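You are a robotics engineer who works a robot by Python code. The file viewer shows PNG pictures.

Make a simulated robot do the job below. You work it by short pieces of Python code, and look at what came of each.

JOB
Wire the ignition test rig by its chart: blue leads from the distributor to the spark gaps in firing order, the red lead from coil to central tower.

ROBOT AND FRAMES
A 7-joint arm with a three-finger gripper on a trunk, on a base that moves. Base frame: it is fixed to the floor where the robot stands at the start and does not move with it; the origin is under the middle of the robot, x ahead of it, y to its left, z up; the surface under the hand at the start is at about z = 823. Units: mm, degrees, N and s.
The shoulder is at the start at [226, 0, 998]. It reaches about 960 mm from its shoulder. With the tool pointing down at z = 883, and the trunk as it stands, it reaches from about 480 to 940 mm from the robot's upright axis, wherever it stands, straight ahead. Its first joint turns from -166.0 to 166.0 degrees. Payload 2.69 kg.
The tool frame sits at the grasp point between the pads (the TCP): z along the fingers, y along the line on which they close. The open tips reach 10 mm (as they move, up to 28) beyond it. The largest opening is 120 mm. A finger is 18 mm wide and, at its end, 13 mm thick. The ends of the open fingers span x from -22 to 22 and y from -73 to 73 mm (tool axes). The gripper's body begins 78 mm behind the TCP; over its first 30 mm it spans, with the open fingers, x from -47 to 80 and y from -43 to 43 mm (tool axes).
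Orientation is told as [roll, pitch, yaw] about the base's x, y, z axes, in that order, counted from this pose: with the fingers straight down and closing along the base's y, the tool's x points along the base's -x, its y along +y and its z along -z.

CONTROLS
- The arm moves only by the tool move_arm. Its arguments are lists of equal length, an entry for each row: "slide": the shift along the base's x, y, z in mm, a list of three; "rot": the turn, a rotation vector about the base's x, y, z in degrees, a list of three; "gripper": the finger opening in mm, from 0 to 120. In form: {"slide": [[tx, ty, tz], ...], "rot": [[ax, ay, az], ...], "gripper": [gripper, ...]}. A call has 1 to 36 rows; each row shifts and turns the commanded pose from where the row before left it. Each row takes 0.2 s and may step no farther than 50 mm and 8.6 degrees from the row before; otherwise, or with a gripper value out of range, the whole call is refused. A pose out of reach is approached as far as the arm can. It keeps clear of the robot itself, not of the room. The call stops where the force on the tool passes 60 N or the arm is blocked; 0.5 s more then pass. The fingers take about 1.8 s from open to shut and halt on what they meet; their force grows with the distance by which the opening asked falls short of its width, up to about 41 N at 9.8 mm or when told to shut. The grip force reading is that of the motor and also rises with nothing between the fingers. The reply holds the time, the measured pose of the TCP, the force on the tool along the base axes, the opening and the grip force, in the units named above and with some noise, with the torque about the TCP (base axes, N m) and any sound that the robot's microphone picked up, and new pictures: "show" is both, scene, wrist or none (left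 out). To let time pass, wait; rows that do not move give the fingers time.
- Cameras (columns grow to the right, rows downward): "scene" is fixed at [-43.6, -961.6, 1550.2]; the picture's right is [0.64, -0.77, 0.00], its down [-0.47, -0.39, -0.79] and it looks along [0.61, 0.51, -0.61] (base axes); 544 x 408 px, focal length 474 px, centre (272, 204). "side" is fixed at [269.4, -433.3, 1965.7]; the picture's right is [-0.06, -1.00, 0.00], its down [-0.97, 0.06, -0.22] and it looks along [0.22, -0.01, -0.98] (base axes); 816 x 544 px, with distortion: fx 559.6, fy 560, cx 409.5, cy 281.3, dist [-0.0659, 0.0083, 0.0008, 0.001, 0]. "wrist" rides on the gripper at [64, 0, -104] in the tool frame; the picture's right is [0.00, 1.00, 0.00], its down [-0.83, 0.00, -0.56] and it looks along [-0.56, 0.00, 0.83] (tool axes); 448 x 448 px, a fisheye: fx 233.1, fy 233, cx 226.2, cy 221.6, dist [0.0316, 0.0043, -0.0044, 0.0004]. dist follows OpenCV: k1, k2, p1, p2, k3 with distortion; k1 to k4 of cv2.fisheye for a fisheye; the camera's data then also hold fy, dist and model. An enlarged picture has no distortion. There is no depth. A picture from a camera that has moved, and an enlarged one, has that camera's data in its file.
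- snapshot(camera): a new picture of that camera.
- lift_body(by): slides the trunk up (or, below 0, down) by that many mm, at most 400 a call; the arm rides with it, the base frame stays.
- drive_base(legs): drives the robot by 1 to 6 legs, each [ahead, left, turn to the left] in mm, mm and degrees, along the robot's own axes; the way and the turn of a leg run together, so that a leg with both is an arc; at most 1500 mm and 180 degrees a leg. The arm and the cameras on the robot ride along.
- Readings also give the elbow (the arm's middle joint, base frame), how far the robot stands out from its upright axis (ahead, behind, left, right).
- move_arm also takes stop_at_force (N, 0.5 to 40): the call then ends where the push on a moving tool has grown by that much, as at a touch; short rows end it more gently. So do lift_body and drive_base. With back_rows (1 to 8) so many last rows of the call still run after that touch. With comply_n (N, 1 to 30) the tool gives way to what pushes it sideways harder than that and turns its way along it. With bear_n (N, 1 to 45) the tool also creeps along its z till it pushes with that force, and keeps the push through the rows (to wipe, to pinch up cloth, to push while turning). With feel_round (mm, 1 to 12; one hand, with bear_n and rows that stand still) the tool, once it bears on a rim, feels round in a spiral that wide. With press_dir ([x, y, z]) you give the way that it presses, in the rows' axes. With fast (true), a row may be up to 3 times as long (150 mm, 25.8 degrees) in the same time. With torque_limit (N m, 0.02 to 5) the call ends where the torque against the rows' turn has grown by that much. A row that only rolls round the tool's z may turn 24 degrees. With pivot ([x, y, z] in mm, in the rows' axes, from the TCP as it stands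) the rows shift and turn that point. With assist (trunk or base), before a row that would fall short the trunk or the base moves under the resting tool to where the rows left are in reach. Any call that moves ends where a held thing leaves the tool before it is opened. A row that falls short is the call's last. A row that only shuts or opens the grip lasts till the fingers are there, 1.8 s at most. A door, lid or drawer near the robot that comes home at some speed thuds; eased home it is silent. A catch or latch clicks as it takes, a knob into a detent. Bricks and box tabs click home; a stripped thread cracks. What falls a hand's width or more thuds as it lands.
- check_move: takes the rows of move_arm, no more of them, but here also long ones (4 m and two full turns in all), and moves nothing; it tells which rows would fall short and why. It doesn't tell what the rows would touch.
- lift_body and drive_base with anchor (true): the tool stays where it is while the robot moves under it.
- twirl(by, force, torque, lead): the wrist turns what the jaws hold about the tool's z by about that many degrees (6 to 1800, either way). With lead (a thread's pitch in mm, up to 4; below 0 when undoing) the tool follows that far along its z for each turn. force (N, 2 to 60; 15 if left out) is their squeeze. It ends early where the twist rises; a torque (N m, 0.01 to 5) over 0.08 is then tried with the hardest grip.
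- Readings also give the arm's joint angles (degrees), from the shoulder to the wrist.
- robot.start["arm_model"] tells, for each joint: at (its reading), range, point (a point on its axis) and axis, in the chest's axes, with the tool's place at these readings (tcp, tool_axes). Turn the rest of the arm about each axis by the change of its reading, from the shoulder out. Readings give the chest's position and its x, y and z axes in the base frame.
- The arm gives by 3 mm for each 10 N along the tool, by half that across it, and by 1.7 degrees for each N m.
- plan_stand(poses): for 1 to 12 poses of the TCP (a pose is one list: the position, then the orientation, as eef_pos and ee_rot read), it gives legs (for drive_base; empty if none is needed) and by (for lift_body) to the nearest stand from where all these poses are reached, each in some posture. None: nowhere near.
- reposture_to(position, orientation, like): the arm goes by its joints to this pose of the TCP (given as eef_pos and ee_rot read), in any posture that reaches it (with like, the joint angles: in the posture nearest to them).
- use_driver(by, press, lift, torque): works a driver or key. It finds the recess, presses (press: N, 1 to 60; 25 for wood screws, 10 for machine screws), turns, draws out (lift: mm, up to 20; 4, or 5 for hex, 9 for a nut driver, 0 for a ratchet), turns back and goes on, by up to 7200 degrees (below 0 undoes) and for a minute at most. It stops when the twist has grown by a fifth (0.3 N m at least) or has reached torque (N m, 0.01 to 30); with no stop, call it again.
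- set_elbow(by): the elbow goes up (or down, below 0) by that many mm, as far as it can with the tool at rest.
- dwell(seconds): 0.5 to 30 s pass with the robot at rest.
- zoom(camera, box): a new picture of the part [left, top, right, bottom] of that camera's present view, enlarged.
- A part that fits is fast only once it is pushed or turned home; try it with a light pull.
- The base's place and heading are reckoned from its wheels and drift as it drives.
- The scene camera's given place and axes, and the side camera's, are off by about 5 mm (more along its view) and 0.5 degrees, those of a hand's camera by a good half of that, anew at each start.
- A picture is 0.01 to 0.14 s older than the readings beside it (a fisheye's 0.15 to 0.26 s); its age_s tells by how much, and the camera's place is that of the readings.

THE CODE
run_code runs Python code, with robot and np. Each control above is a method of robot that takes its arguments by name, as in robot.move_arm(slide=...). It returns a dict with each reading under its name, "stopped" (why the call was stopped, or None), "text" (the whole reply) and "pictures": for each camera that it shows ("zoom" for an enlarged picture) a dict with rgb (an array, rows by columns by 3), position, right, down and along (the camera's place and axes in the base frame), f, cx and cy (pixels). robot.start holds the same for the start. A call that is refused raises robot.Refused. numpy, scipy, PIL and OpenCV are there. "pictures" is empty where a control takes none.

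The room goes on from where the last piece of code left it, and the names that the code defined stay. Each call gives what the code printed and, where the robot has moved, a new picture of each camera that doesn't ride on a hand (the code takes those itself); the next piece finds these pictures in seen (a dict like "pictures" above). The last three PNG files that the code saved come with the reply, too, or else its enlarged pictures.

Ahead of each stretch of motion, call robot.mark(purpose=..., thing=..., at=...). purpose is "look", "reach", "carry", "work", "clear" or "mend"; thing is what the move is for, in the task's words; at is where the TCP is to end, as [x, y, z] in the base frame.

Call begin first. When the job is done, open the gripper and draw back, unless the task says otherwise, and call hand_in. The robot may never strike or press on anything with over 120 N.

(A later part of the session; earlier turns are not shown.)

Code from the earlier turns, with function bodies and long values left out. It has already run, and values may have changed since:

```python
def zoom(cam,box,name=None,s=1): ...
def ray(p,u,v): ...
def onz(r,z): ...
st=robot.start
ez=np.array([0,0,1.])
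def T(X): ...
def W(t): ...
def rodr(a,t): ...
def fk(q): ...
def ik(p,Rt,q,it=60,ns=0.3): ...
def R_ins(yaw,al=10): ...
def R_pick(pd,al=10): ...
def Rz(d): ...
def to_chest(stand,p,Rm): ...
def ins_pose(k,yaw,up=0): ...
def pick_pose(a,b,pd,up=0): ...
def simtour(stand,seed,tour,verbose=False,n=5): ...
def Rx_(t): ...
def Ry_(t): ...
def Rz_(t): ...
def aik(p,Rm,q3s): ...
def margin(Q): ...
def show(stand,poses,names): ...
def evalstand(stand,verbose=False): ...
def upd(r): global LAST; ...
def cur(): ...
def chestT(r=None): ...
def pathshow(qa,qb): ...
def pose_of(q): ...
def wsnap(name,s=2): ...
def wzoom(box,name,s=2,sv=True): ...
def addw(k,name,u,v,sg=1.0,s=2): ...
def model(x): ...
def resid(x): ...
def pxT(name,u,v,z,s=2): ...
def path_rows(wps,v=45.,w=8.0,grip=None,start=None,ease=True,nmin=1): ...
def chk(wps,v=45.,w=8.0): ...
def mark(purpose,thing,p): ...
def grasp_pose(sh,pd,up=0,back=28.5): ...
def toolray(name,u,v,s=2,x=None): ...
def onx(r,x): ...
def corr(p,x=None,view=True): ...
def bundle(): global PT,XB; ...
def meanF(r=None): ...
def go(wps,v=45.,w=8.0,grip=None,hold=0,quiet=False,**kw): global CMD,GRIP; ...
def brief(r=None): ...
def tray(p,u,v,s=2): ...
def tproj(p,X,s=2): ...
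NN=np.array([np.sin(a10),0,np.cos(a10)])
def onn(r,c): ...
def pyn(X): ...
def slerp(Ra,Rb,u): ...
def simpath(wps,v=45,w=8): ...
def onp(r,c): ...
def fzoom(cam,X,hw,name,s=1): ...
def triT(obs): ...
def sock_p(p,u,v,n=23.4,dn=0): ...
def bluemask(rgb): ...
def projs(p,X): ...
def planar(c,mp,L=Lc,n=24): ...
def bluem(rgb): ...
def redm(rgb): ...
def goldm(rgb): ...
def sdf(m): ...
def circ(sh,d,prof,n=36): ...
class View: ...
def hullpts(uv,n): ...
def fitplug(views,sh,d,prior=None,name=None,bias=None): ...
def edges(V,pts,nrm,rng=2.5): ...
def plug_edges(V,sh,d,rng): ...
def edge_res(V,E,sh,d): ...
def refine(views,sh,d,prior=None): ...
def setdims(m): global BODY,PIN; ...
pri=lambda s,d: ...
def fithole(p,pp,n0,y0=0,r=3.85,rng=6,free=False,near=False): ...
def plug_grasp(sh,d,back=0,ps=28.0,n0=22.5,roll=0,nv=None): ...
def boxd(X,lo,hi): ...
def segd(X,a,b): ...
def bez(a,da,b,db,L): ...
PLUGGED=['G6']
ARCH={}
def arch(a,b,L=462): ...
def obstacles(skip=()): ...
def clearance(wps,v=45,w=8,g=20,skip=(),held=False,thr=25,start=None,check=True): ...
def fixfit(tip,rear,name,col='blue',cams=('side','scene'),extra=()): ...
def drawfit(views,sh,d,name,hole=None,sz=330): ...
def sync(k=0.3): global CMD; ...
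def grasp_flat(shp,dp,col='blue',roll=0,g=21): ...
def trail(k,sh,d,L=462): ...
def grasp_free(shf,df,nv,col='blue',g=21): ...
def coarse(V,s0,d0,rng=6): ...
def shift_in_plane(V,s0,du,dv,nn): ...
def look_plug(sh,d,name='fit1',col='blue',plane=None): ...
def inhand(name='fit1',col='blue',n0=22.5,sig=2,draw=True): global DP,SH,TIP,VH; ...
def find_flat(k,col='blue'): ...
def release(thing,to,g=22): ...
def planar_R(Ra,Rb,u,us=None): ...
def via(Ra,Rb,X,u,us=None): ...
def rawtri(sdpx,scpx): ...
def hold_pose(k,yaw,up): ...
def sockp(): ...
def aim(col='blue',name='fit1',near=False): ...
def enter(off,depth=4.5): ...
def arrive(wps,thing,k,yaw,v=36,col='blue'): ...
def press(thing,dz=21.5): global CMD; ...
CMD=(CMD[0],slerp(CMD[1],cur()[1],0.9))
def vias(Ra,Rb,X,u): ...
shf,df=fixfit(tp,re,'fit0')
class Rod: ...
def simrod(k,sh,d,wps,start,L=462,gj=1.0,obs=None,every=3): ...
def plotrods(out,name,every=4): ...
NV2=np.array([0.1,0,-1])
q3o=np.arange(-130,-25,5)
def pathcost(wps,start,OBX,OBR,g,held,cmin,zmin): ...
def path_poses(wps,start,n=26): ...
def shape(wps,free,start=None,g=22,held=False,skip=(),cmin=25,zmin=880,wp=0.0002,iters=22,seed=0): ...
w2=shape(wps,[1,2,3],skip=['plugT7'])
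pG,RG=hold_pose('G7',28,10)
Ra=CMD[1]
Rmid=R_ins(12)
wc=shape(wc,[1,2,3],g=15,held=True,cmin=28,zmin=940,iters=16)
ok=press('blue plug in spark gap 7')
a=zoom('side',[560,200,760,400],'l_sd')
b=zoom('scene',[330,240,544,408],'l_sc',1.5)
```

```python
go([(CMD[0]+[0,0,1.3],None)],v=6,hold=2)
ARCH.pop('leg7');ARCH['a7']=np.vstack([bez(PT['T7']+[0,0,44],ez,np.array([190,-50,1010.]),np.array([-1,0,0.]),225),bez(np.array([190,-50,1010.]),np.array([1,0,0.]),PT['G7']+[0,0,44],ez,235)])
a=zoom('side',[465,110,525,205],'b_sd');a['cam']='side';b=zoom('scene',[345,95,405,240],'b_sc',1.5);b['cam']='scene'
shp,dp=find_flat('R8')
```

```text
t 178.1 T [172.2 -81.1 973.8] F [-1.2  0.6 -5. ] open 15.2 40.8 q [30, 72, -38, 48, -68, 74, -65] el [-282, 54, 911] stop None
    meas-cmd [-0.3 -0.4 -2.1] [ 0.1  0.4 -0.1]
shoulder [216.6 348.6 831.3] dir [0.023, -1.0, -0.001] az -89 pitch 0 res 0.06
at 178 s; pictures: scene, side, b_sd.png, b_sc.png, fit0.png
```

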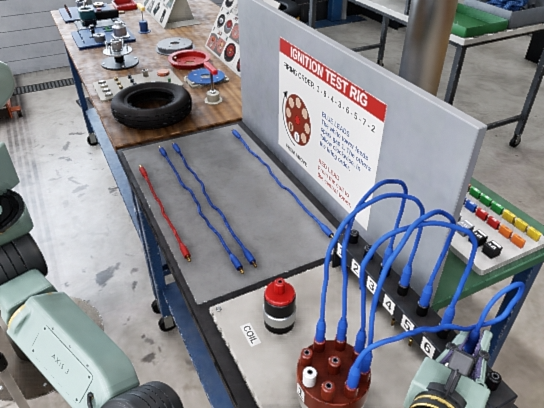

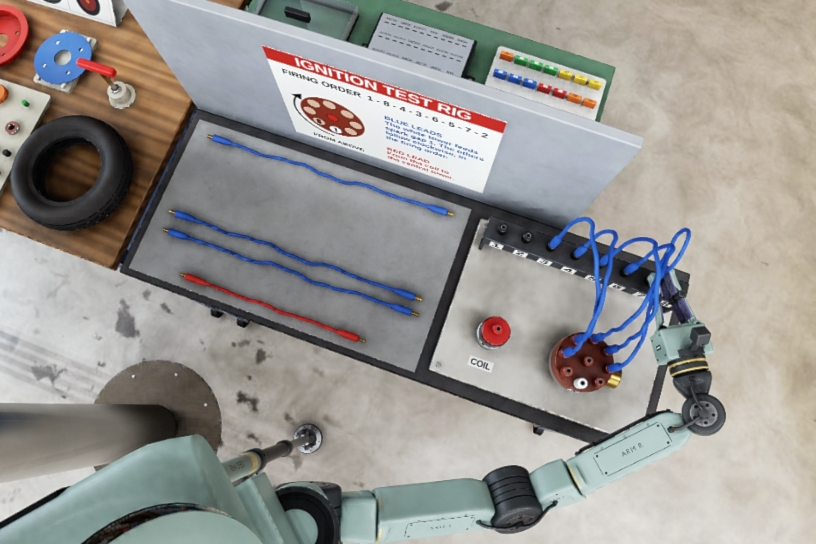

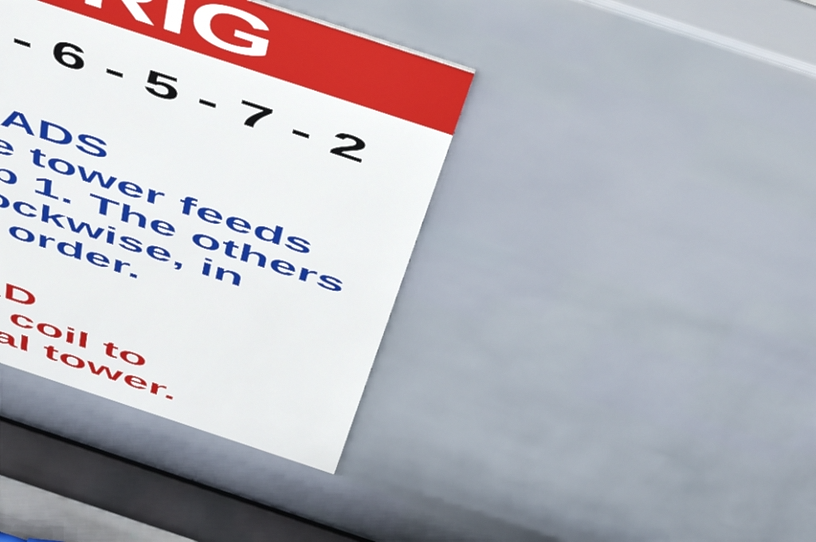

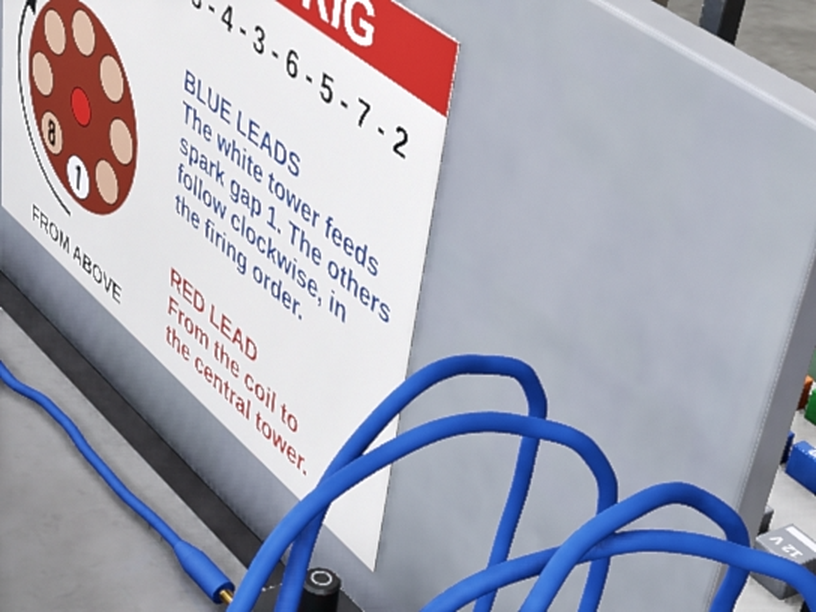

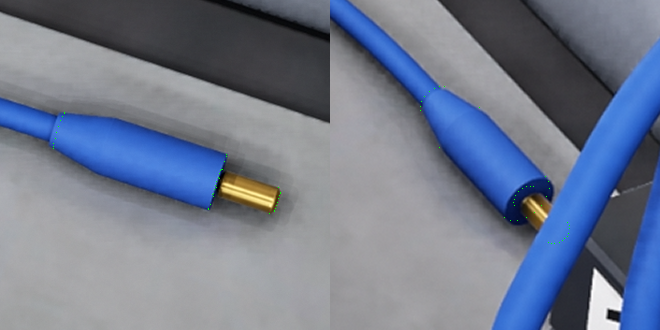

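```python
print(triT([('b_sd',474,71,1),('b_sc',458,42,1.5)]),triT([('b_sd',334,473,1),('b_sc',374,571,1.5)]))
for ro in(3.5,-3.5): print(ro,plug_grasp(shp,dp,0,n0=23.4,roll=ro)[1][:,2])
ROLL=3.5 if plug_grasp(shp,dp,0,roll=3.5)[1][0,2]>plug_grasp(shp,dp,0,roll=-3.5)[1][0,2] else -3.5
pg,Rg=plug_grasp(shp,dp,0,n0=23.4,roll=ROLL);pg=pg+[0,0,25];Ra=CMD[1];hh=Ra@NN
wps=[(CMD[0]-25*hh+[0,0,8],Ra),(np.array([50,-145,1005]),Ra),(np.array([-65,-85,1012]),R_ins(18)),(np.array([-75,70,1015]),slerp(R_ins(12),Rg,0.25)),(np.array([50,250,1000]),slerp(R_ins(12),Rg,0.7)),(pg+[-16,-8,40],slerp(R_ins(12),Rg,0.97)),(pg,Rg)]
w2=shape(wps,[1,2,3,4],skip=['plugG7'],cmin=28,zmin=930,iters=16);clearance(w2,v=45,g=21,skip=['plugG7'],thr=40)
```

```text
(array([ 270. ,  291.4, 1169.7]), [0.24, 0.24]) (array([270.1, 291.1, 869.6]), [0.36, 0.36])
3.5 [ 0.1 -0.2 -1. ]
-3.5 [-0.1 -0.2 -1. ]
cost 30.7 -> 27.9 [([45.0, -130.0, 1003.0], [0.9, 0.4, -0.3]), ([-69.0, -78.0, 1020.0], [0.8, 0.4, -0.4]), ([-78.0, 74.0, 1008.0], [0.8, 0.3, -0.5]), ([60.0, 260.0, 1040.0], [0.2, 0.1, -1.0])]
clear [('a7', (-9, 'fing', 0.0)), ('G7', (2, 'fing', 0.0)), ('G8', (15, 'knuck', 0.0)), ('board', (15, 'wrist', 1.0)), ('plugG6', (19, 'fing', 0.0)), ('G6', (22, 'fing', 0.0)), ('a6', (23, 'fing', 0.0)), ('rail', (29, 'fing', 0.0)), ('a4', (34, 'fing', 0.39))] ik 0.0 13 [ -8. 104. -92.  70. -87.  97. -54.]
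26 rows: every row is in reach
at 178 s; pictures: scene, side
```

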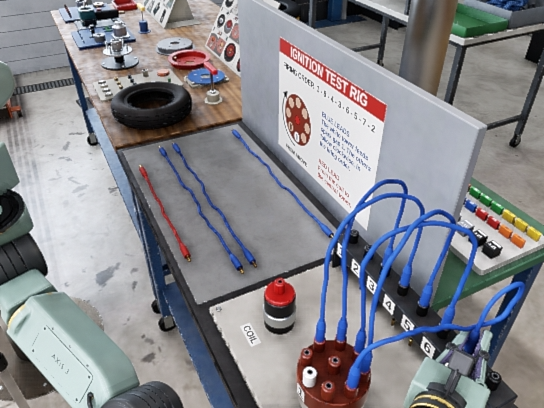

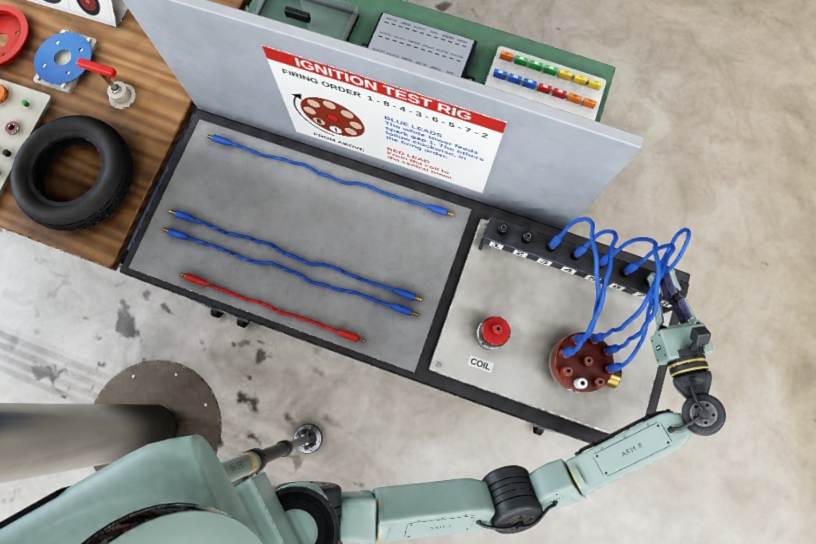

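```python
def grasp_flat(shp,dp,col='blue',roll=0,g=21):
    sh,d=look_plug(shp,dp,'fit0',col,plane=-ez)
    if np.linalg.norm(sh-shp)>6: print('CHECK');return False
    d[2]=0;d/=np.linalg.norm(d)
    pg,Rg=plug_grasp(sh,d,0,n0=23.4,roll=roll);dzv=pg[2]-853.9;pg[2]=853.5+0.5*np.clip(dzv,-2,2)+abs(roll)*0.15;print('dz by vision',round(dzv,1))
    go([(pg+[0,0,12],Rg),(pg,Rg)],v=8,grip=g,hold=2)
    F=meanF()[2]
    if F>8: print('FORCE');return False
    go([(pg+[0,0,0.3*max(F-1.5,0)],Rg)],grip=0,hold=2)
    inhand(col=col,n0=23.4,sig=1.5)
    return True
release('plug in spark gap 7',w2[1][0],g=21)
mark('reach','sixth blue lead, right plug',pg-[0,0,25])
go(w2,v=45,hold=2);sync()
print(grasp_flat(shp,dp,roll=ROLL))
pG,RG=hold_pose('G2',0,10);Ra=CMD[1]
wps=[via(Ra,RG,[214,352,875],0.03),via(Ra,RG,[208,330,945],0.27),via(Ra,RG,[198,270,988],0.62),via(Ra,RG,[191,205,988],0.93),(pG,RG)]
clearance(wps+[(pG-[0,0,27],RG)],v=36,g=15,held=True,thr=40)
```

```text
t 185.2 T [215.2 376.1 879.4] F [ 0.3 -0.1 -0.3] open 20.8 0.1 q [-8, 103, -90, 69, -88, 98, -54] el [-103, 225, 1076] stop None
    meas-cmd [ 0.7 -0.5  0.5] [-0.2  0.3 -0. ]
seen-expected (p,y,n) [-0.2  1.5 -0.7] angles [-0.1  0.8] res 0.03
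dz by vision 0.7
t 186.5 T [216.8 377.2 855.3] F [ 0.1 -0.   0.2] open 20.8 0.0 q [-8, 101, -92, 70, -89, 96, -53] el [-101, 224, 1065] stop None
    meas-cmd [0.8 0.3 0.9] [0.2 0.3 0. ]
t 187.9 T [216.8 377.2 855.4] F [0.2 0.1 0.2] open 14.9 41.2 q [-8, 101, -92, 70, -89, 96, -53] el [-101, 218, 1066] stop None
    meas-cmd [0.8 0.3 1. ] [0.2 0.3 0. ]
in hand: shoulder [27.5 -0.5 24.3] tip [43.6 -0.6 24.5] angles [-0.5  0.9] res 0.043
True
clear [('G2', (-15, 'held', 1.0)), ('C', (1, 'wrist', 1.0)), ('rail', (10, 'held', 1.0)), ('board', (13, 'wrist', 0.0)), ('G3', (20, 'fing', 1.0)), ('G1', (21, 'fing', 1.0)), ('plugG3', (21, 'fing', 0.96)), ('a3', (26, 'fing', 1.0)), ('coil', (26, 'body', 1.0))] ik 0.0 19 [  42.   56.  -65.  123. -143.   53.   27.]
18 rows: every row is in reach
at 188 s; pictures: scene, side, fit0.png, fit1.png
```

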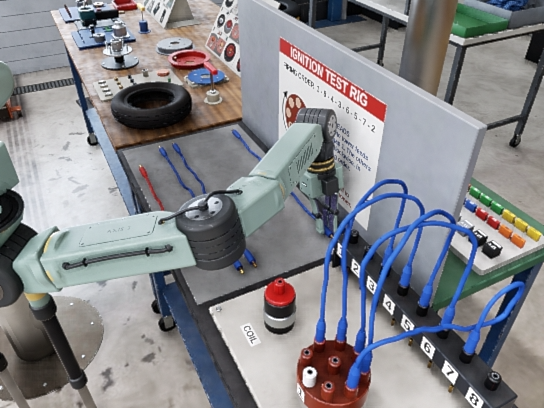

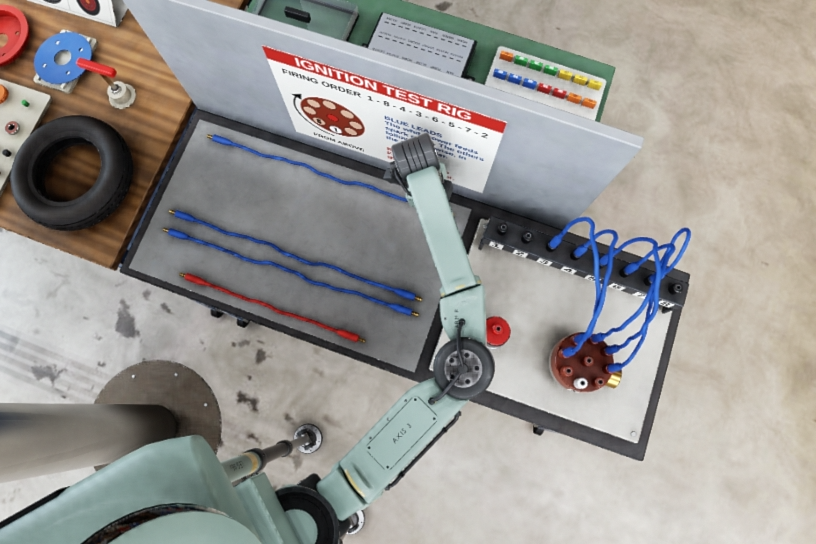

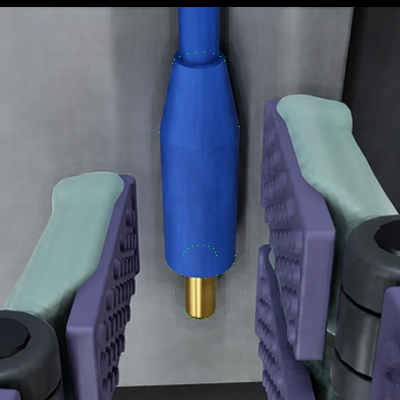

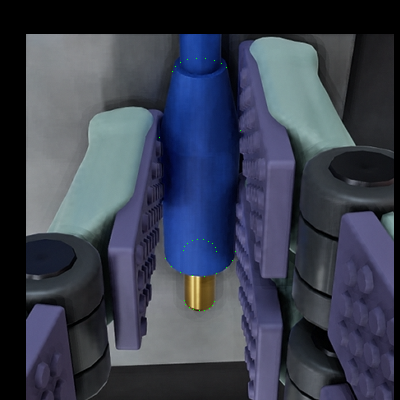

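```python
pG,RG=hold_pose('G2',12,10);Ra=CMD[1]
wps=[via(Ra,RG,[214,352,875],0.03),via(Ra,RG,[208,330,945],0.27),via(Ra,RG,[198,270,988],0.62),via(Ra,RG,[191,205,988],0.93),(pG,RG)]
clearance(wps+[(pG-[0,0,27],RG)],v=36,g=15,held=True,thr=40)
off=arrive(wps,'blue lead to spark gap 2','G2',12,v=36)
```

```text
clear [('G2', (-15, 'held', 1.0)), ('rail', (10, 'held', 1.0)), ('C', (12, 'wrist', 1.0)), ('board', (13, 'wrist', 0.0)), ('plugG3', (20, 'fing', 0.96)), ('G3', (20, 'fing', 1.0)), ('G1', (22, 'held', 0.77)), ('a3', (25, 'fing', 1.0)), ('coil', (26, 'body', 1.0))] ik 0.0 19 [  47.   61.  -66.  117. -119.   43.    8.]
17 rows: every row is in reach
t 191.7 T [ 163.8  175.6 1000.6] F [-1.  -0.1 -0.7] open 14.9 40.9 q [45, 63, -63, 116, -117, 45, 10] el [-359, 54, 849] stop None
    meas-cmd [-0.8  0.9  1.2] [ 0.2 -0.1  0.1]
in hand: shoulder [27.8 -0.4 24.4] tip [43.9 -0.5 24.4] angles [-0.3 -0. ] res 0.041
hole-tip (p,y,n) [10.5  0.7  0.8] r 3.981 score 6.91
t 193.7 T [164.6 174.9 985.2] F [ 0.3 -0.6  1.7] open 14.9 41.0 q [46, 61, -65, 117, -118, 44, 8] el [-362, 56, 836] stop None
    meas-cmd [-0.6  0.4  0.5] [ 0.1 -0.3  0.2]
[39.2 -0.4 24.2] [43.9 -0.5 24.4]
at 194 s; pictures: scene, side, fit0.png, we.png
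```

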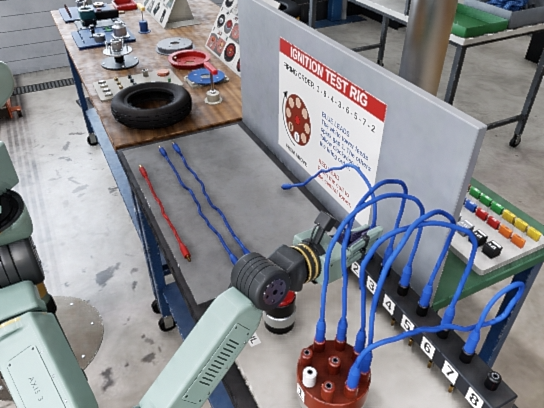

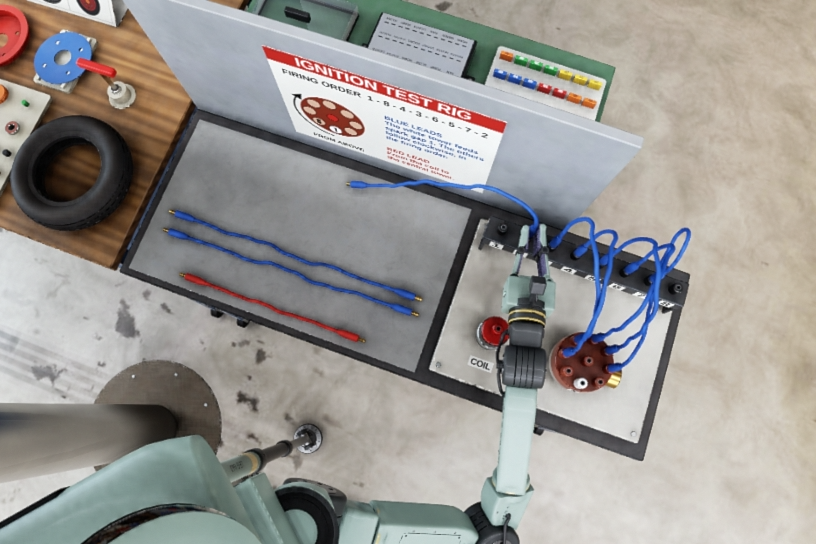

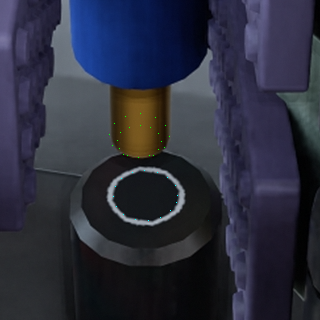

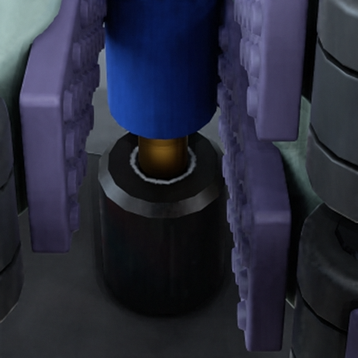

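```python
ok=press('blue plug in spark gap 2');print(ok)
PLUGGED.append('G2');ARCH['c2']=trail('G2',np.array([203,552,835.]),np.array([0,.8,-.6]))
shp,dp=find_flat('R0','red')
b0=dict(st['pictures']['side']);b0['cam']='side';print('red left tip',T(onz(ray(corr(b0),180,274),830)))
for L in(300,315):
    for mp in(60,150,300):
        p,th=planar(168,mp,L);print(L,mp,'peak',p[p[:,1].argmax()].round(),'tip',(p[-1]+[20,0]).round(),'pitch',np.degrees(th[-1]).round())
```

```text
t 195.9 T [163.8 175.6 973.1] F [ 3.3  0.9 19.8] open 14.9 41.5 q [47, 59, -66, 117, -119, 42, 6] el [-367, 65, 822] stop None
    heard: snap
    meas-cmd [-1.5  1.3  9.9] [ 0.2 -1.7  0.1]
t 197.1 T [165.3 174.6 973.6] F [-2.6  0.7 -3.9] open 14.9 41.1 q [46, 60, -66, 117, -118, 44, 8] el [-366, 61, 832] stop None
    meas-cmd [ 0.   0.3 -2.2] [0.1 0.6 0.3]
True
shoulder [-101.5  427.9  835.3] dir [0.011, -1.0, 0.013] az -89 pitch -1 res 0.04
red left tip [-105.7  831.6  830. ]
300 60 peak [  39. 1041.] tip [209. 832.] pitch -72.0
300 150 peak [  40. 1041.] tip [208. 830.] pitch -72.0
300 300 peak [  40. 1040.] tip [207. 826.] pitch -72.0
315 60 peak [  42. 1044.] tip [224. 830.] pitch -70.0
315 150 peak [  43. 1044.] tip [224. 828.] pitch -70.0
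315 300 peak [  43. 1042.] tip [222. 825.] pitch -69.0
at 197 s; pictures: scene, side, we.png, fit0.png
```

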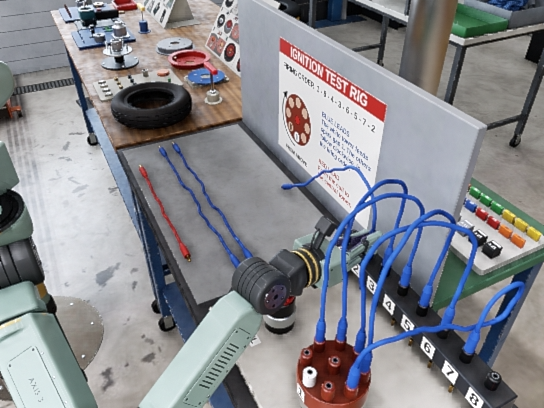

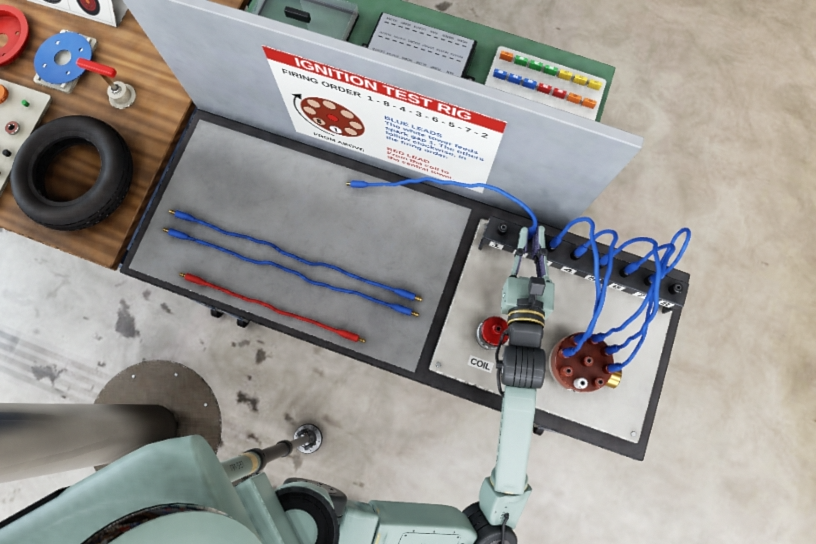

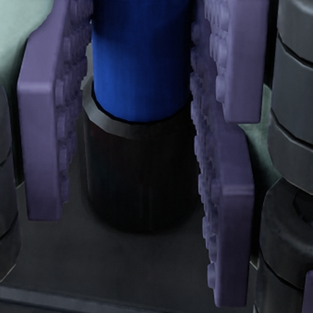

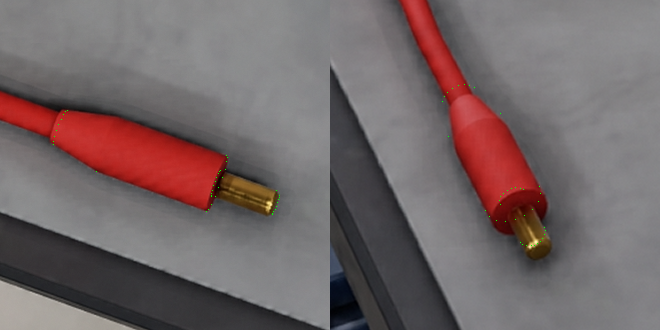

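```python
shp=np.array([-101.5,427.9,830.5])
pg,Rg=plug_grasp(shp,dp,0,n0=23.4);pg=pg+[0,0,24];Ra=CMD[1];hh=Ra@NN
wps=[(CMD[0]-20*hh+[0,0,14],Ra),(np.array([105,215,1012]),slerp(Ra,Rg,0.25)),(np.array([0,360,980]),slerp(Ra,Rg,0.78)),(pg+[12,-10,32],slerp(Ra,Rg,0.98)),(pg,Rg)]
w2=shape(wps,[1,2],skip=['plugG2'],cmin=28,zmin=900,iters=12);clearance(w2,v=42,g=21,skip=['plugG2'],thr=40)
```

```text
cost 18.3 -> 18.1 [([113.0, 224.0, 1006.0], [0.8, 0.3, -0.4]), ([-1.0, 359.0, 961.0], [0.4, 0.2, -0.9])]
clear [('c2', (-9, 'fing', 0.0)), ('G2', (1, 'fing', 0.0)), ('C', (15, 'wrist', 0.0)), ('plugG3', (16, 'fing', 0.02)), ('G3', (18, 'fing', 0.0)), ('a3', (20, 'fing', 0.02)), ('G1', (21, 'fing', 0.0)), ('coil', (29, 'body', 0.0)), ('rail', (30, 'fing', 0.0))] ik 0.0 13 [ 10. 110. -78. 132. -69.  95.  -7.]
16 rows: every row is in reach
at 197 s; pictures: scene, side
```

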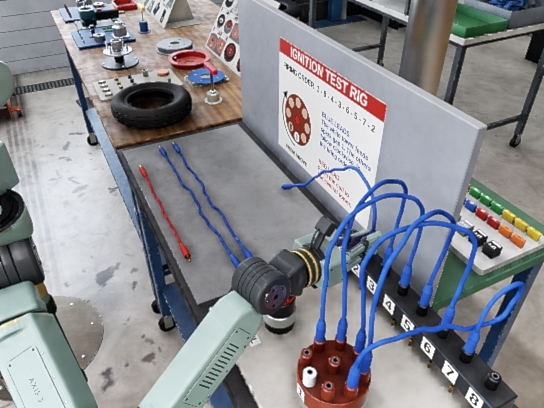

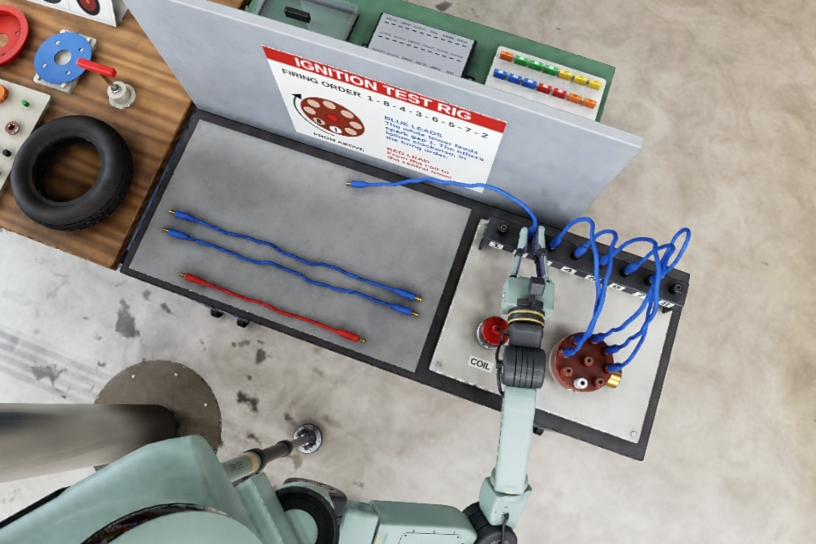

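```python
release('plug in spark gap 2',w2[1][0],g=21)
mark('reach','red lead, right plug',pg-[0,0,24])
go(w2,v=42,hold=2);sync()
print(grasp_flat(shp,dp,'red'))
pG,RG=hold_pose('TC',0,10);Ra=CMD[1]
wc=[via(Ra,RG,[-100,424,872],0.03),via(Ra,RG,[-92,345,925],0.22,0.15),via(Ra,RG,[-82,210,972],0.55,0.42),via(Ra,RG,[-68,70,985],0.9,0.8),via(Ra,RG,[-36,8,982],1,1),(pG,RG)]
clearance(wc+[(pG-[0,0,27],RG)],v=34,g=15,held=True,thr=40)
```

```text
t 201.8 T [-103.6  456.1  877. ] F [-0.4  0.2 -0.7] open 20.4 0.0 q [10, 110, -78, 132, -69, 94, -7] el [-176, 143, 1132] stop None
    meas-cmd [-1.8  0.2 -0.9] [ 0.  -0.2  0.1]
seen-expected (p,y,n) [-0.7  1.2 -0.4] angles [-0.2  1.3] res 0.02
dz by vision 0.4
t 203.1 T [-100.1  456.3  853.4] F [-0.  -0.  -0.2] open 20.4 0.1 q [9, 109, -82, 133, -72, 93, -7] el [-170, 148, 1124] stop None
    meas-cmd [ 0.5 -0.3 -0.3] [ 0.  -0.1  0.2]
t 204.5 T [-100.1  456.3  853.4] F [-0.2 -0.   0. ] open 14.5 40.9 q [9, 109, -82, 133, -72, 92, -6] el [-170, 148, 1124] stop None
    meas-cmd [ 0.5 -0.3 -0.3] [-0.1 -0.1 -0.3]
in hand: shoulder [27.6 -0.4 24.1] tip [43.7 -0.5 24.5] angles [-0.3  1.7] res 0.056
True
clear [('TC', (-15, 'held', 1.0)), ('T1', (6, 'fing', 1.0)), ('T8', (7, 'fing', 1.0)), ('T2', (7, 'fing', 1.0)), ('T7', (14, 'fing', 1.0)), ('plugT4', (15, 'fing', 0.94)), ('plugT7', (15, 'fing', 1.0)), ('T4', (15, 'fing', 1.0)), ('plugT3', (17, 'fing', 1.0))] ik 0.0 10 [ 74.  50. -58. 122. -99.  55. -13.]
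21 rows: every row is in reach
at 205 s; pictures: scene, side, fit0.png, fit1.png
```

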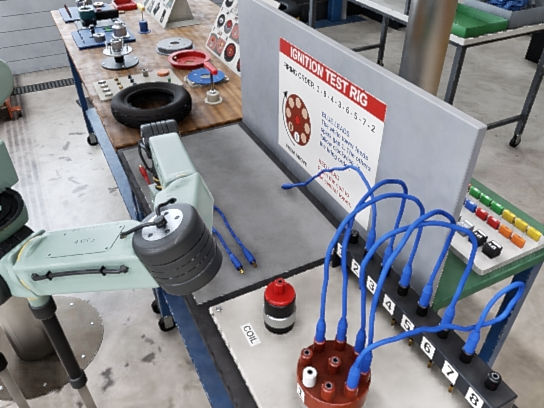

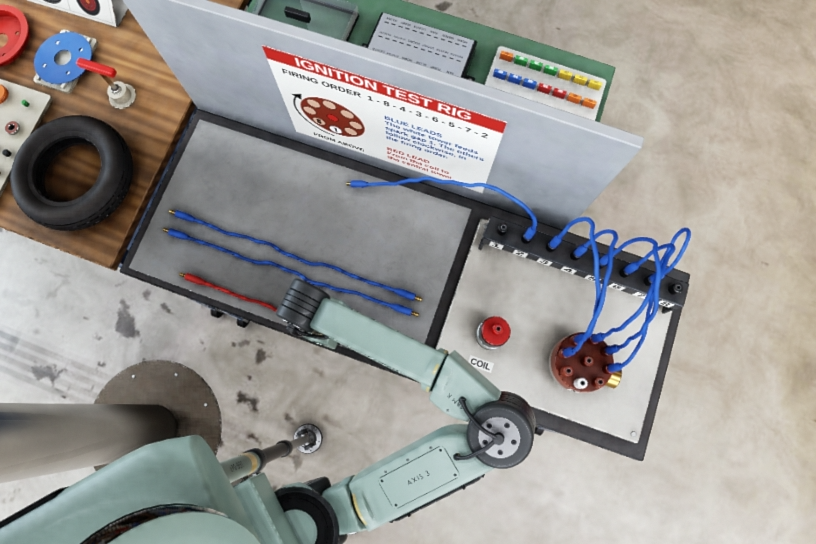

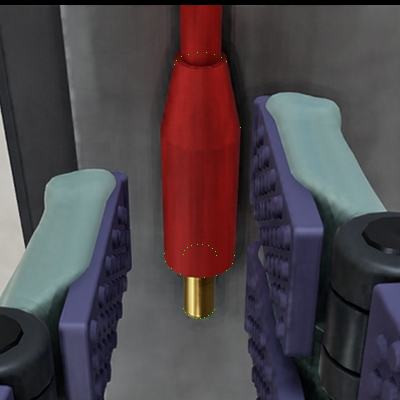

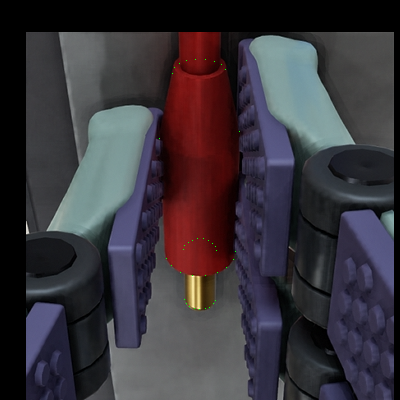

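```python
off=arrive(wc,'red lead to the central tower','TC',0,v=32,col='red')
```

```text
t 209.2 T [ -24.     2.4 1001.2] F [ 0.6 -0.1 -0.2] open 14.5 41.0 q [69, 50, -50, 122, -100, 61, -11] el [-490, 92, 782] stop None
    meas-cmd [-0.3 -0.2  1.4] [-0.2 -0.2  0.1]
in hand: shoulder [28.2 -0.3 24.3] tip [44.3 -0.4 24.2] angles [-0.1 -0.3] res 0.035
hole-tip (p,y,n) [10.3 -0.7  1.2] r 3.99 score 7.15
t 213.2 T [-22.6   2.6 985.9] F [-0.6  0.6  2.1] open 14.5 41.1 q [69, 48, -51, 122, -101, 61, -12] el [-487, 100, 775] stop None
    meas-cmd [ 0.1 -0.7  0.5] [-0.   0.1  0.2]
[39.5 -0.3 23.8] [44.3 -0.4 24.2]
at 213 s; pictures: scene, side, fit0.png, we.png
```

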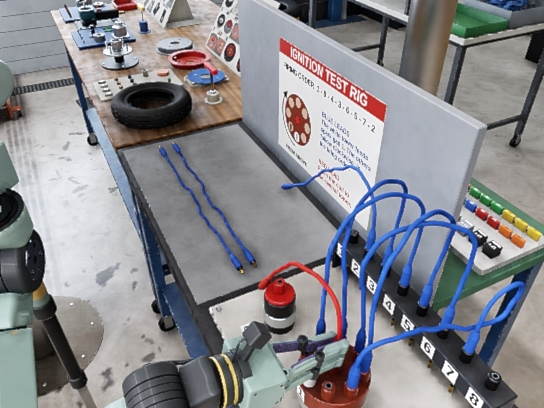

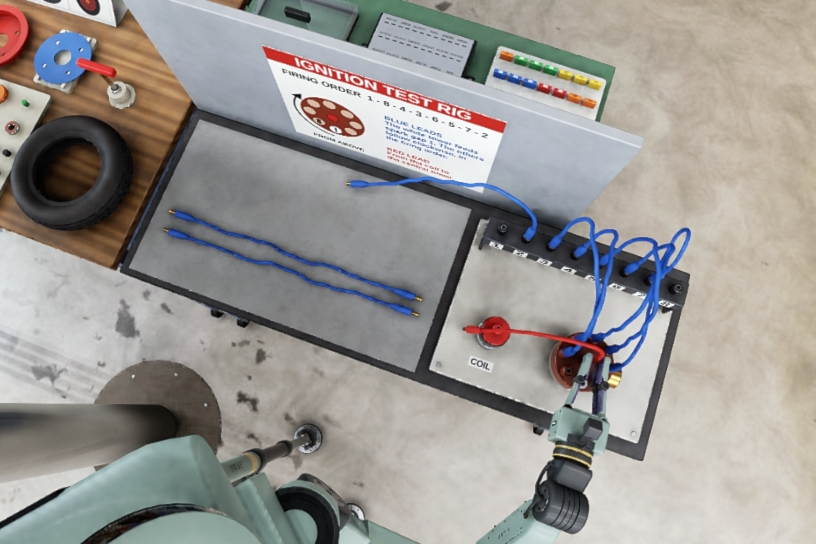

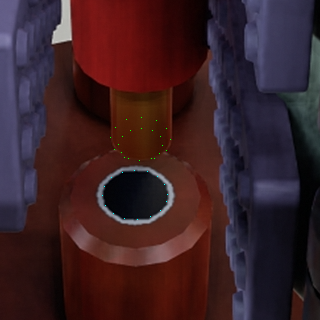

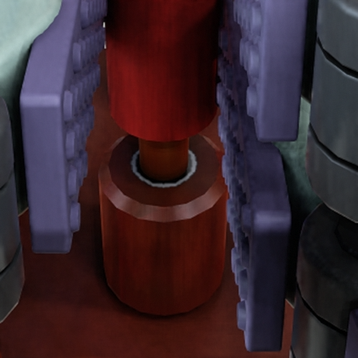

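```python
ok=press('red plug in the central tower');print(ok)
PLUGGED.append('TC')
a=zoom('side',[440,295,530,355],'f_sd');a['cam']='side';b=zoom('scene',[235,250,335,325],'f_sc',1.5);b['cam']='scene'
```

```text
t 215.4 T [-24.1   3.8 973.2] F [ 2.8 -1.6 21. ] open 14.5 40.7 q [70, 45, -52, 122, -102, 60, -15] el [-489, 116, 754] stop None
    heard: snap
    meas-cmd [-1.2  0.3  9.3] [-0.4 -1.5 -0.2]
t 216.6 T [-22.9   1.9 975.6] F [-3.2 -0.4 -6.7] open 14.5 40.8 q [70, 47, -52, 122, -101, 61, -13] el [-487, 106, 764] stop None
    meas-cmd [ 0.  -1.6 -1.2] [-0.   0.7  0.1]
True
at 217 s; pictures: scene, side, we.png, f_sd.png, f_sc.png
```

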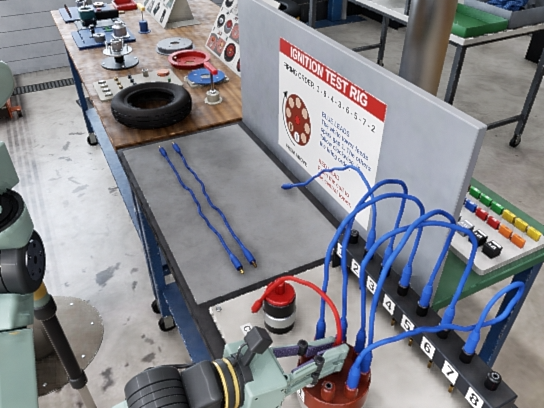

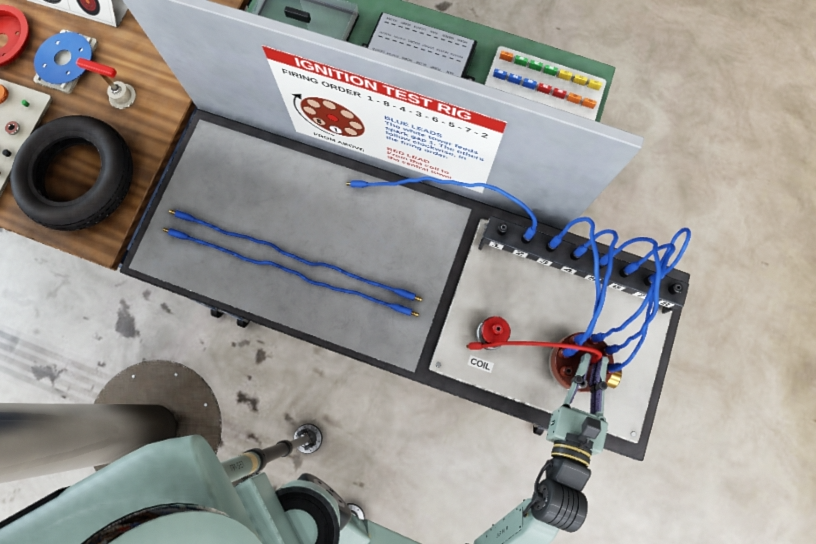

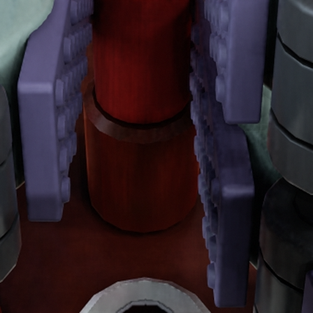

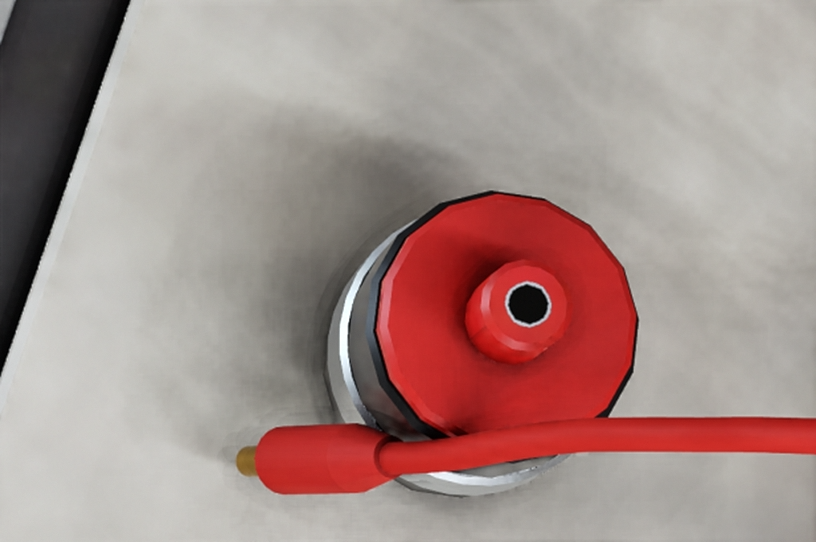

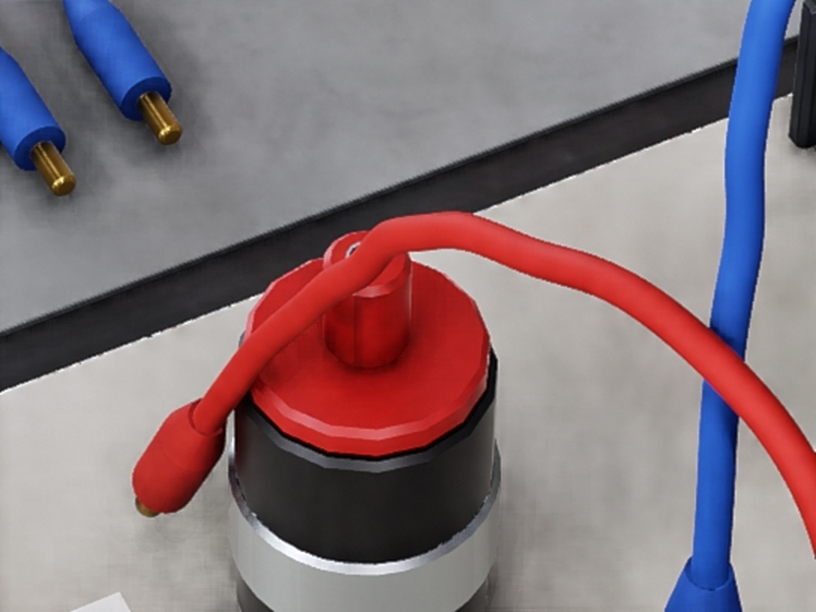

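```python
tp=triT([('f_sd',238,461,1),('f_sc',143,510,1.5)]);re=triT([('f_sd',388,457,1),('f_sc',210,415,1.5)]);print(tp,re)
shf,df=fixfit(tp[0],re[0],'fit0','red')
mark('clear','red plug in the central tower',CMD[0])
go([(CMD[0]+[0,0,-2],None)],grip=21,hold=1,quiet=True)
upd(robot.dwell(seconds=2.0))
a=zoom('side',[440,310,530,370],'f_sd');a['cam']='side';b=zoom('scene',[215,260,315,335],'f_sc',1.5);b['cam']='scene'
```

```text
(array([-40.3, 216.8, 840.4]), [0.02, 0.02]) (array([-35.3, 190.5, 898. ]), [0.7, 0.7])
shoulder [-38.9 208.4 858.2] dir [-0.073, 0.42, -0.905] az 100 pitch 65 res 0.07
at 220 s; pictures: scene, side, fit0.png, f_sd.png, f_sc.png
```

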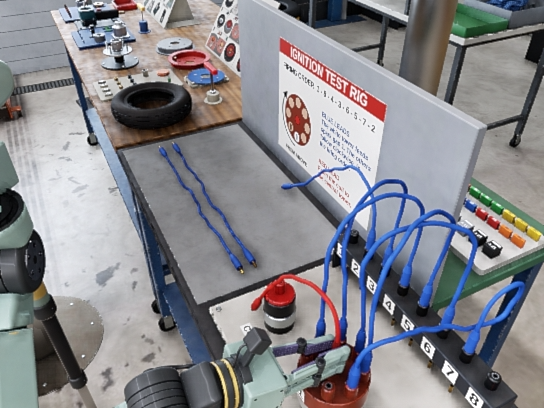

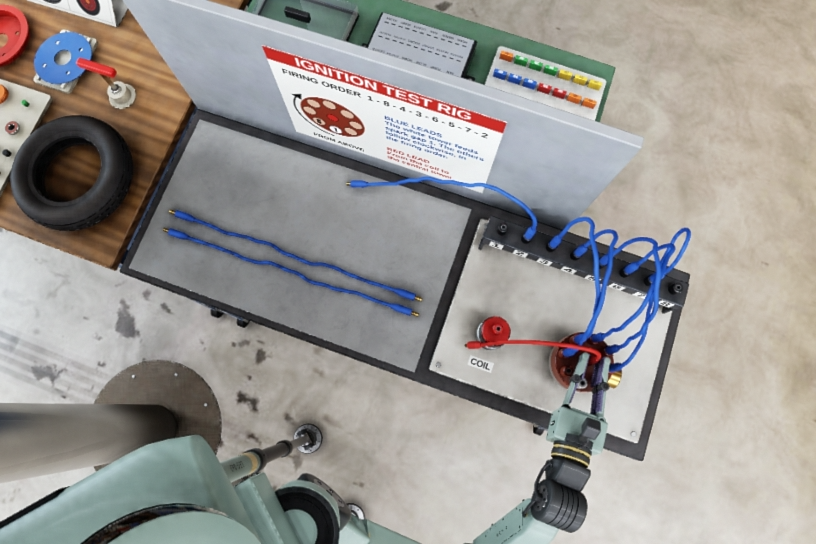

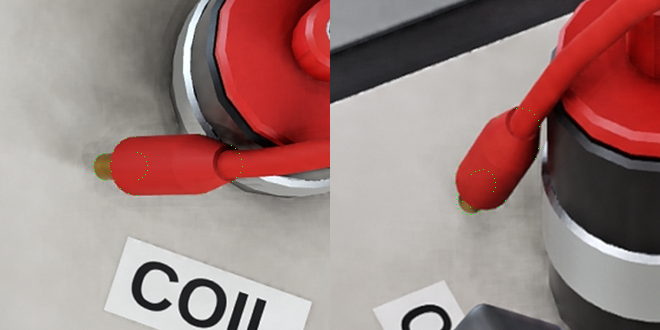

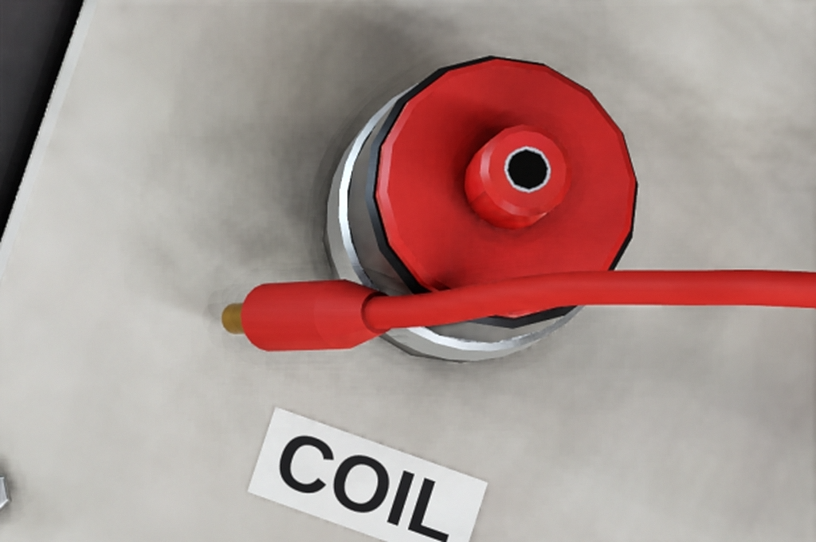

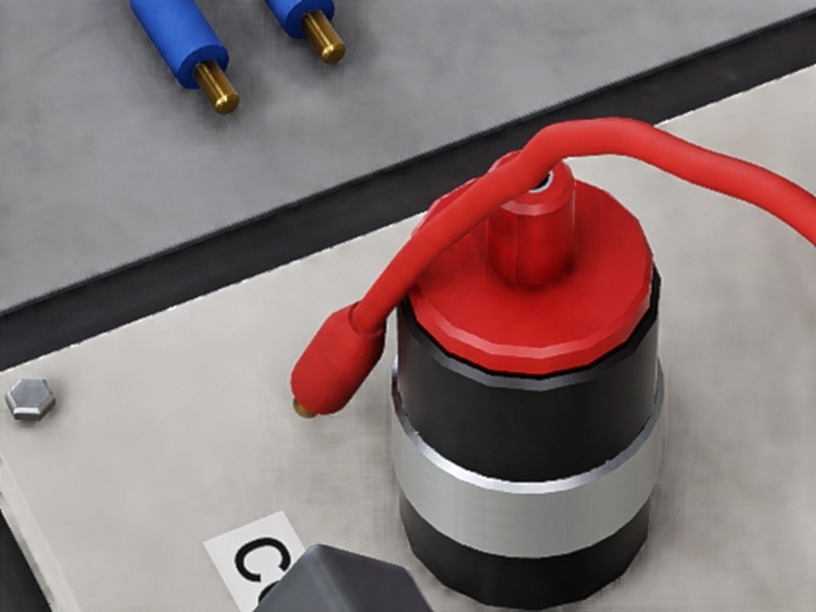

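```python
tp=triT([('f_sd',223,319,1),('f_sc',303,411,1.5)]);re=triT([('f_sd',375,312,1),('f_sc',368,317,1.5)])
shf,df=fixfit(tp[0],re[0],'fit0','red')
CC=PT['C'][:2]
print('coil r',np.linalg.norm(pxT('f_sd',375,160,918,1)-pxT('f_sd',636,205,918,1))/2)
def fingpts(g):
    P=[]
    for xs,sgn in(((4,22),1),((-22,-4),1),((-9,9),-1)):
        for x in xs:
            for y,z in((g/2,27.3),(g/2+10,27.3),(g/2+13,20),(g/2+13,-15),(g/2+21,-22)): P.append([x,sgn*y,z])
    return np.array(P)
def hvec(h): return np.array([np.cos(np.radians(h)),np.sin(np.radians(h)),0])
def nfor(d,h):
    v=hvec(h);return v-ez*(v@d)/d[2]
def bestm(p,Rm,dx=0,dy=0,dz=0):
    c,Rh=chestT();Q,E=aik(Rh.T@(p-c-[dx,dy,dz]),Rh.T@Rm,q3o)
    if Q is None: return -99
    return int(margin(Q[0]).max())
for h in(10,0,-10,-20,-30,-40,-50):
    p,Rm=plug_grasp(shf,df,0,nv=nfor(df,h),n0=23);X=p+fingpts(22)@Rm.T
    print(h,'finger-coil',round((np.linalg.norm(X[:,:2]-CC,axis=1)-29).min(),1),'wrist',(p-235*Rm[:,2]).round(),'trunk',[bestm(p,Rm,dz=z) for z in(0,-100,-200,-300)],'base',[bestm(p,Rm,dx,dy) for dx,dy in((-100,0),(-150,0),(-77,64),(-115,96),(-153,128),(-80,150))])
```

```text
shoulder [-38.4 212.  860.1] dir [-0.08, 0.427, -0.901] az 101 pitch 64 res 0.06
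coil r 27.651243985744305
10 finger-coil -7.8 wrist [-283.  138.  923.] trunk [2, 0, 5, 14] base [12, 19, 18, 27, 37, 32]
0 finger-coil -4.0 wrist [-286.  183.  945.] trunk [-5, -5, 0, 12] base [6, 13, 11, 20, 29, 24]
-10 finger-coil -1.9 wrist [-280.  226.  965.] trunk [-10, -9, -1, 11] base [2, 9, 5, 14, 23, 17]
-20 finger-coil 0.4 wrist [-265.  267.  983.] trunk [-13, -10, -1, 12] base [0, 6, 2, 11, 17, 13]
-30 finger-coil 2.7 wrist [-243.  304.  998.] trunk [-13, -9, 0, 12] base [2, 10, 2, 11, 14, 11]
-40 finger-coil 3.3 wrist [-216.  336. 1011.] trunk [-10, -6, 4, 0] base [5, 14, 4, 13, 20, 12]
-50 finger-coil 1.6 wrist [-184.  362. 1021.] trunk [-5, -1, 1, -6] base [11, 16, 8, 16, 22, 14]
at 220 s; pictures: fit0.png
```

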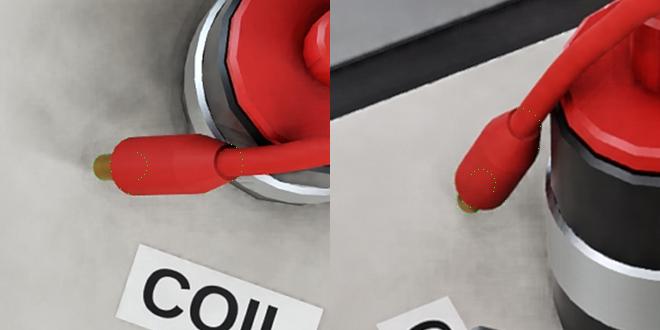

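```python
RED=(shf.copy(),df.copy())
ARCH['red']=np.vstack([bez(PT['TC']+[0,0,44],ez,shf-44*df,-df,305),[shf-s*df for s in(-10,0,10,20,30)]])
print(ARCH['red'][::5].round())
shp,dp=find_flat('R2')
pg,Rg=plug_grasp(shp,dp,0,n0=23.4);pg=pg+[0,0,24];Ra=CMD[1];hh=Ra@NN
wps=[(CMD[0]-25*hh+[0,0,10],Ra),(np.array([-95,50,1005]),slerp(Ra,Rg,0.2)),(np.array([-95,220,990]),slerp(Ra,Rg,0.72)),(pg+[-12,-14,34],slerp(Ra,Rg,0.97)),(pg,Rg)]
w2=shape(wps,[1,2],skip=['plugTC'],cmin=28,zmin=900,iters=14);clearance(w2,v=42,g=21,skip=['plugTC'],thr=40)
```

```text
[[  -1.    3.  989.]
 [  -2.    9. 1028.]
 [  -5.   26. 1047.]
 [  -9.   51. 1048.]
 [ -15.   80. 1035.]
 [ -20.  113. 1010.]
 [ -26.  145.  976.]
 [ -31.  174.  935.]
 [ -39.  216.  851.]]
shoulder [-12.8 345.2 832.4] dir [0.02, -0.999, 0.035] az -89 pitch -2 res 0.06
cost 19.6 -> 19.4 [([-93.0, 66.0, 1010.0], [0.9, 0.1, -0.4]), ([-98.0, 218.0, 985.0], [0.5, 0.2, -0.9])]
clear [('red', (-7, 'fing', 0.0)), ('TC', (0, 'fing', 0.0)), ('T8', (7, 'fing', 0.0)), ('T2', (7, 'fing', 0.0)), ('T1', (8, 'fing', 0.0)), ('T4', (12, 'fing', 0.0)), ('plugT4', (12, 'fing', 0.0)), ('T7', (12, 'fing', 0.0)), ('plugT7', (12, 'fing', 0.0))] ik 0.0 14 [ 18. 108. -82. 120. -75.  96. -28.]
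17 rows: every row is in reach
at 220 s; pictures: scene, side, fit0.png
```

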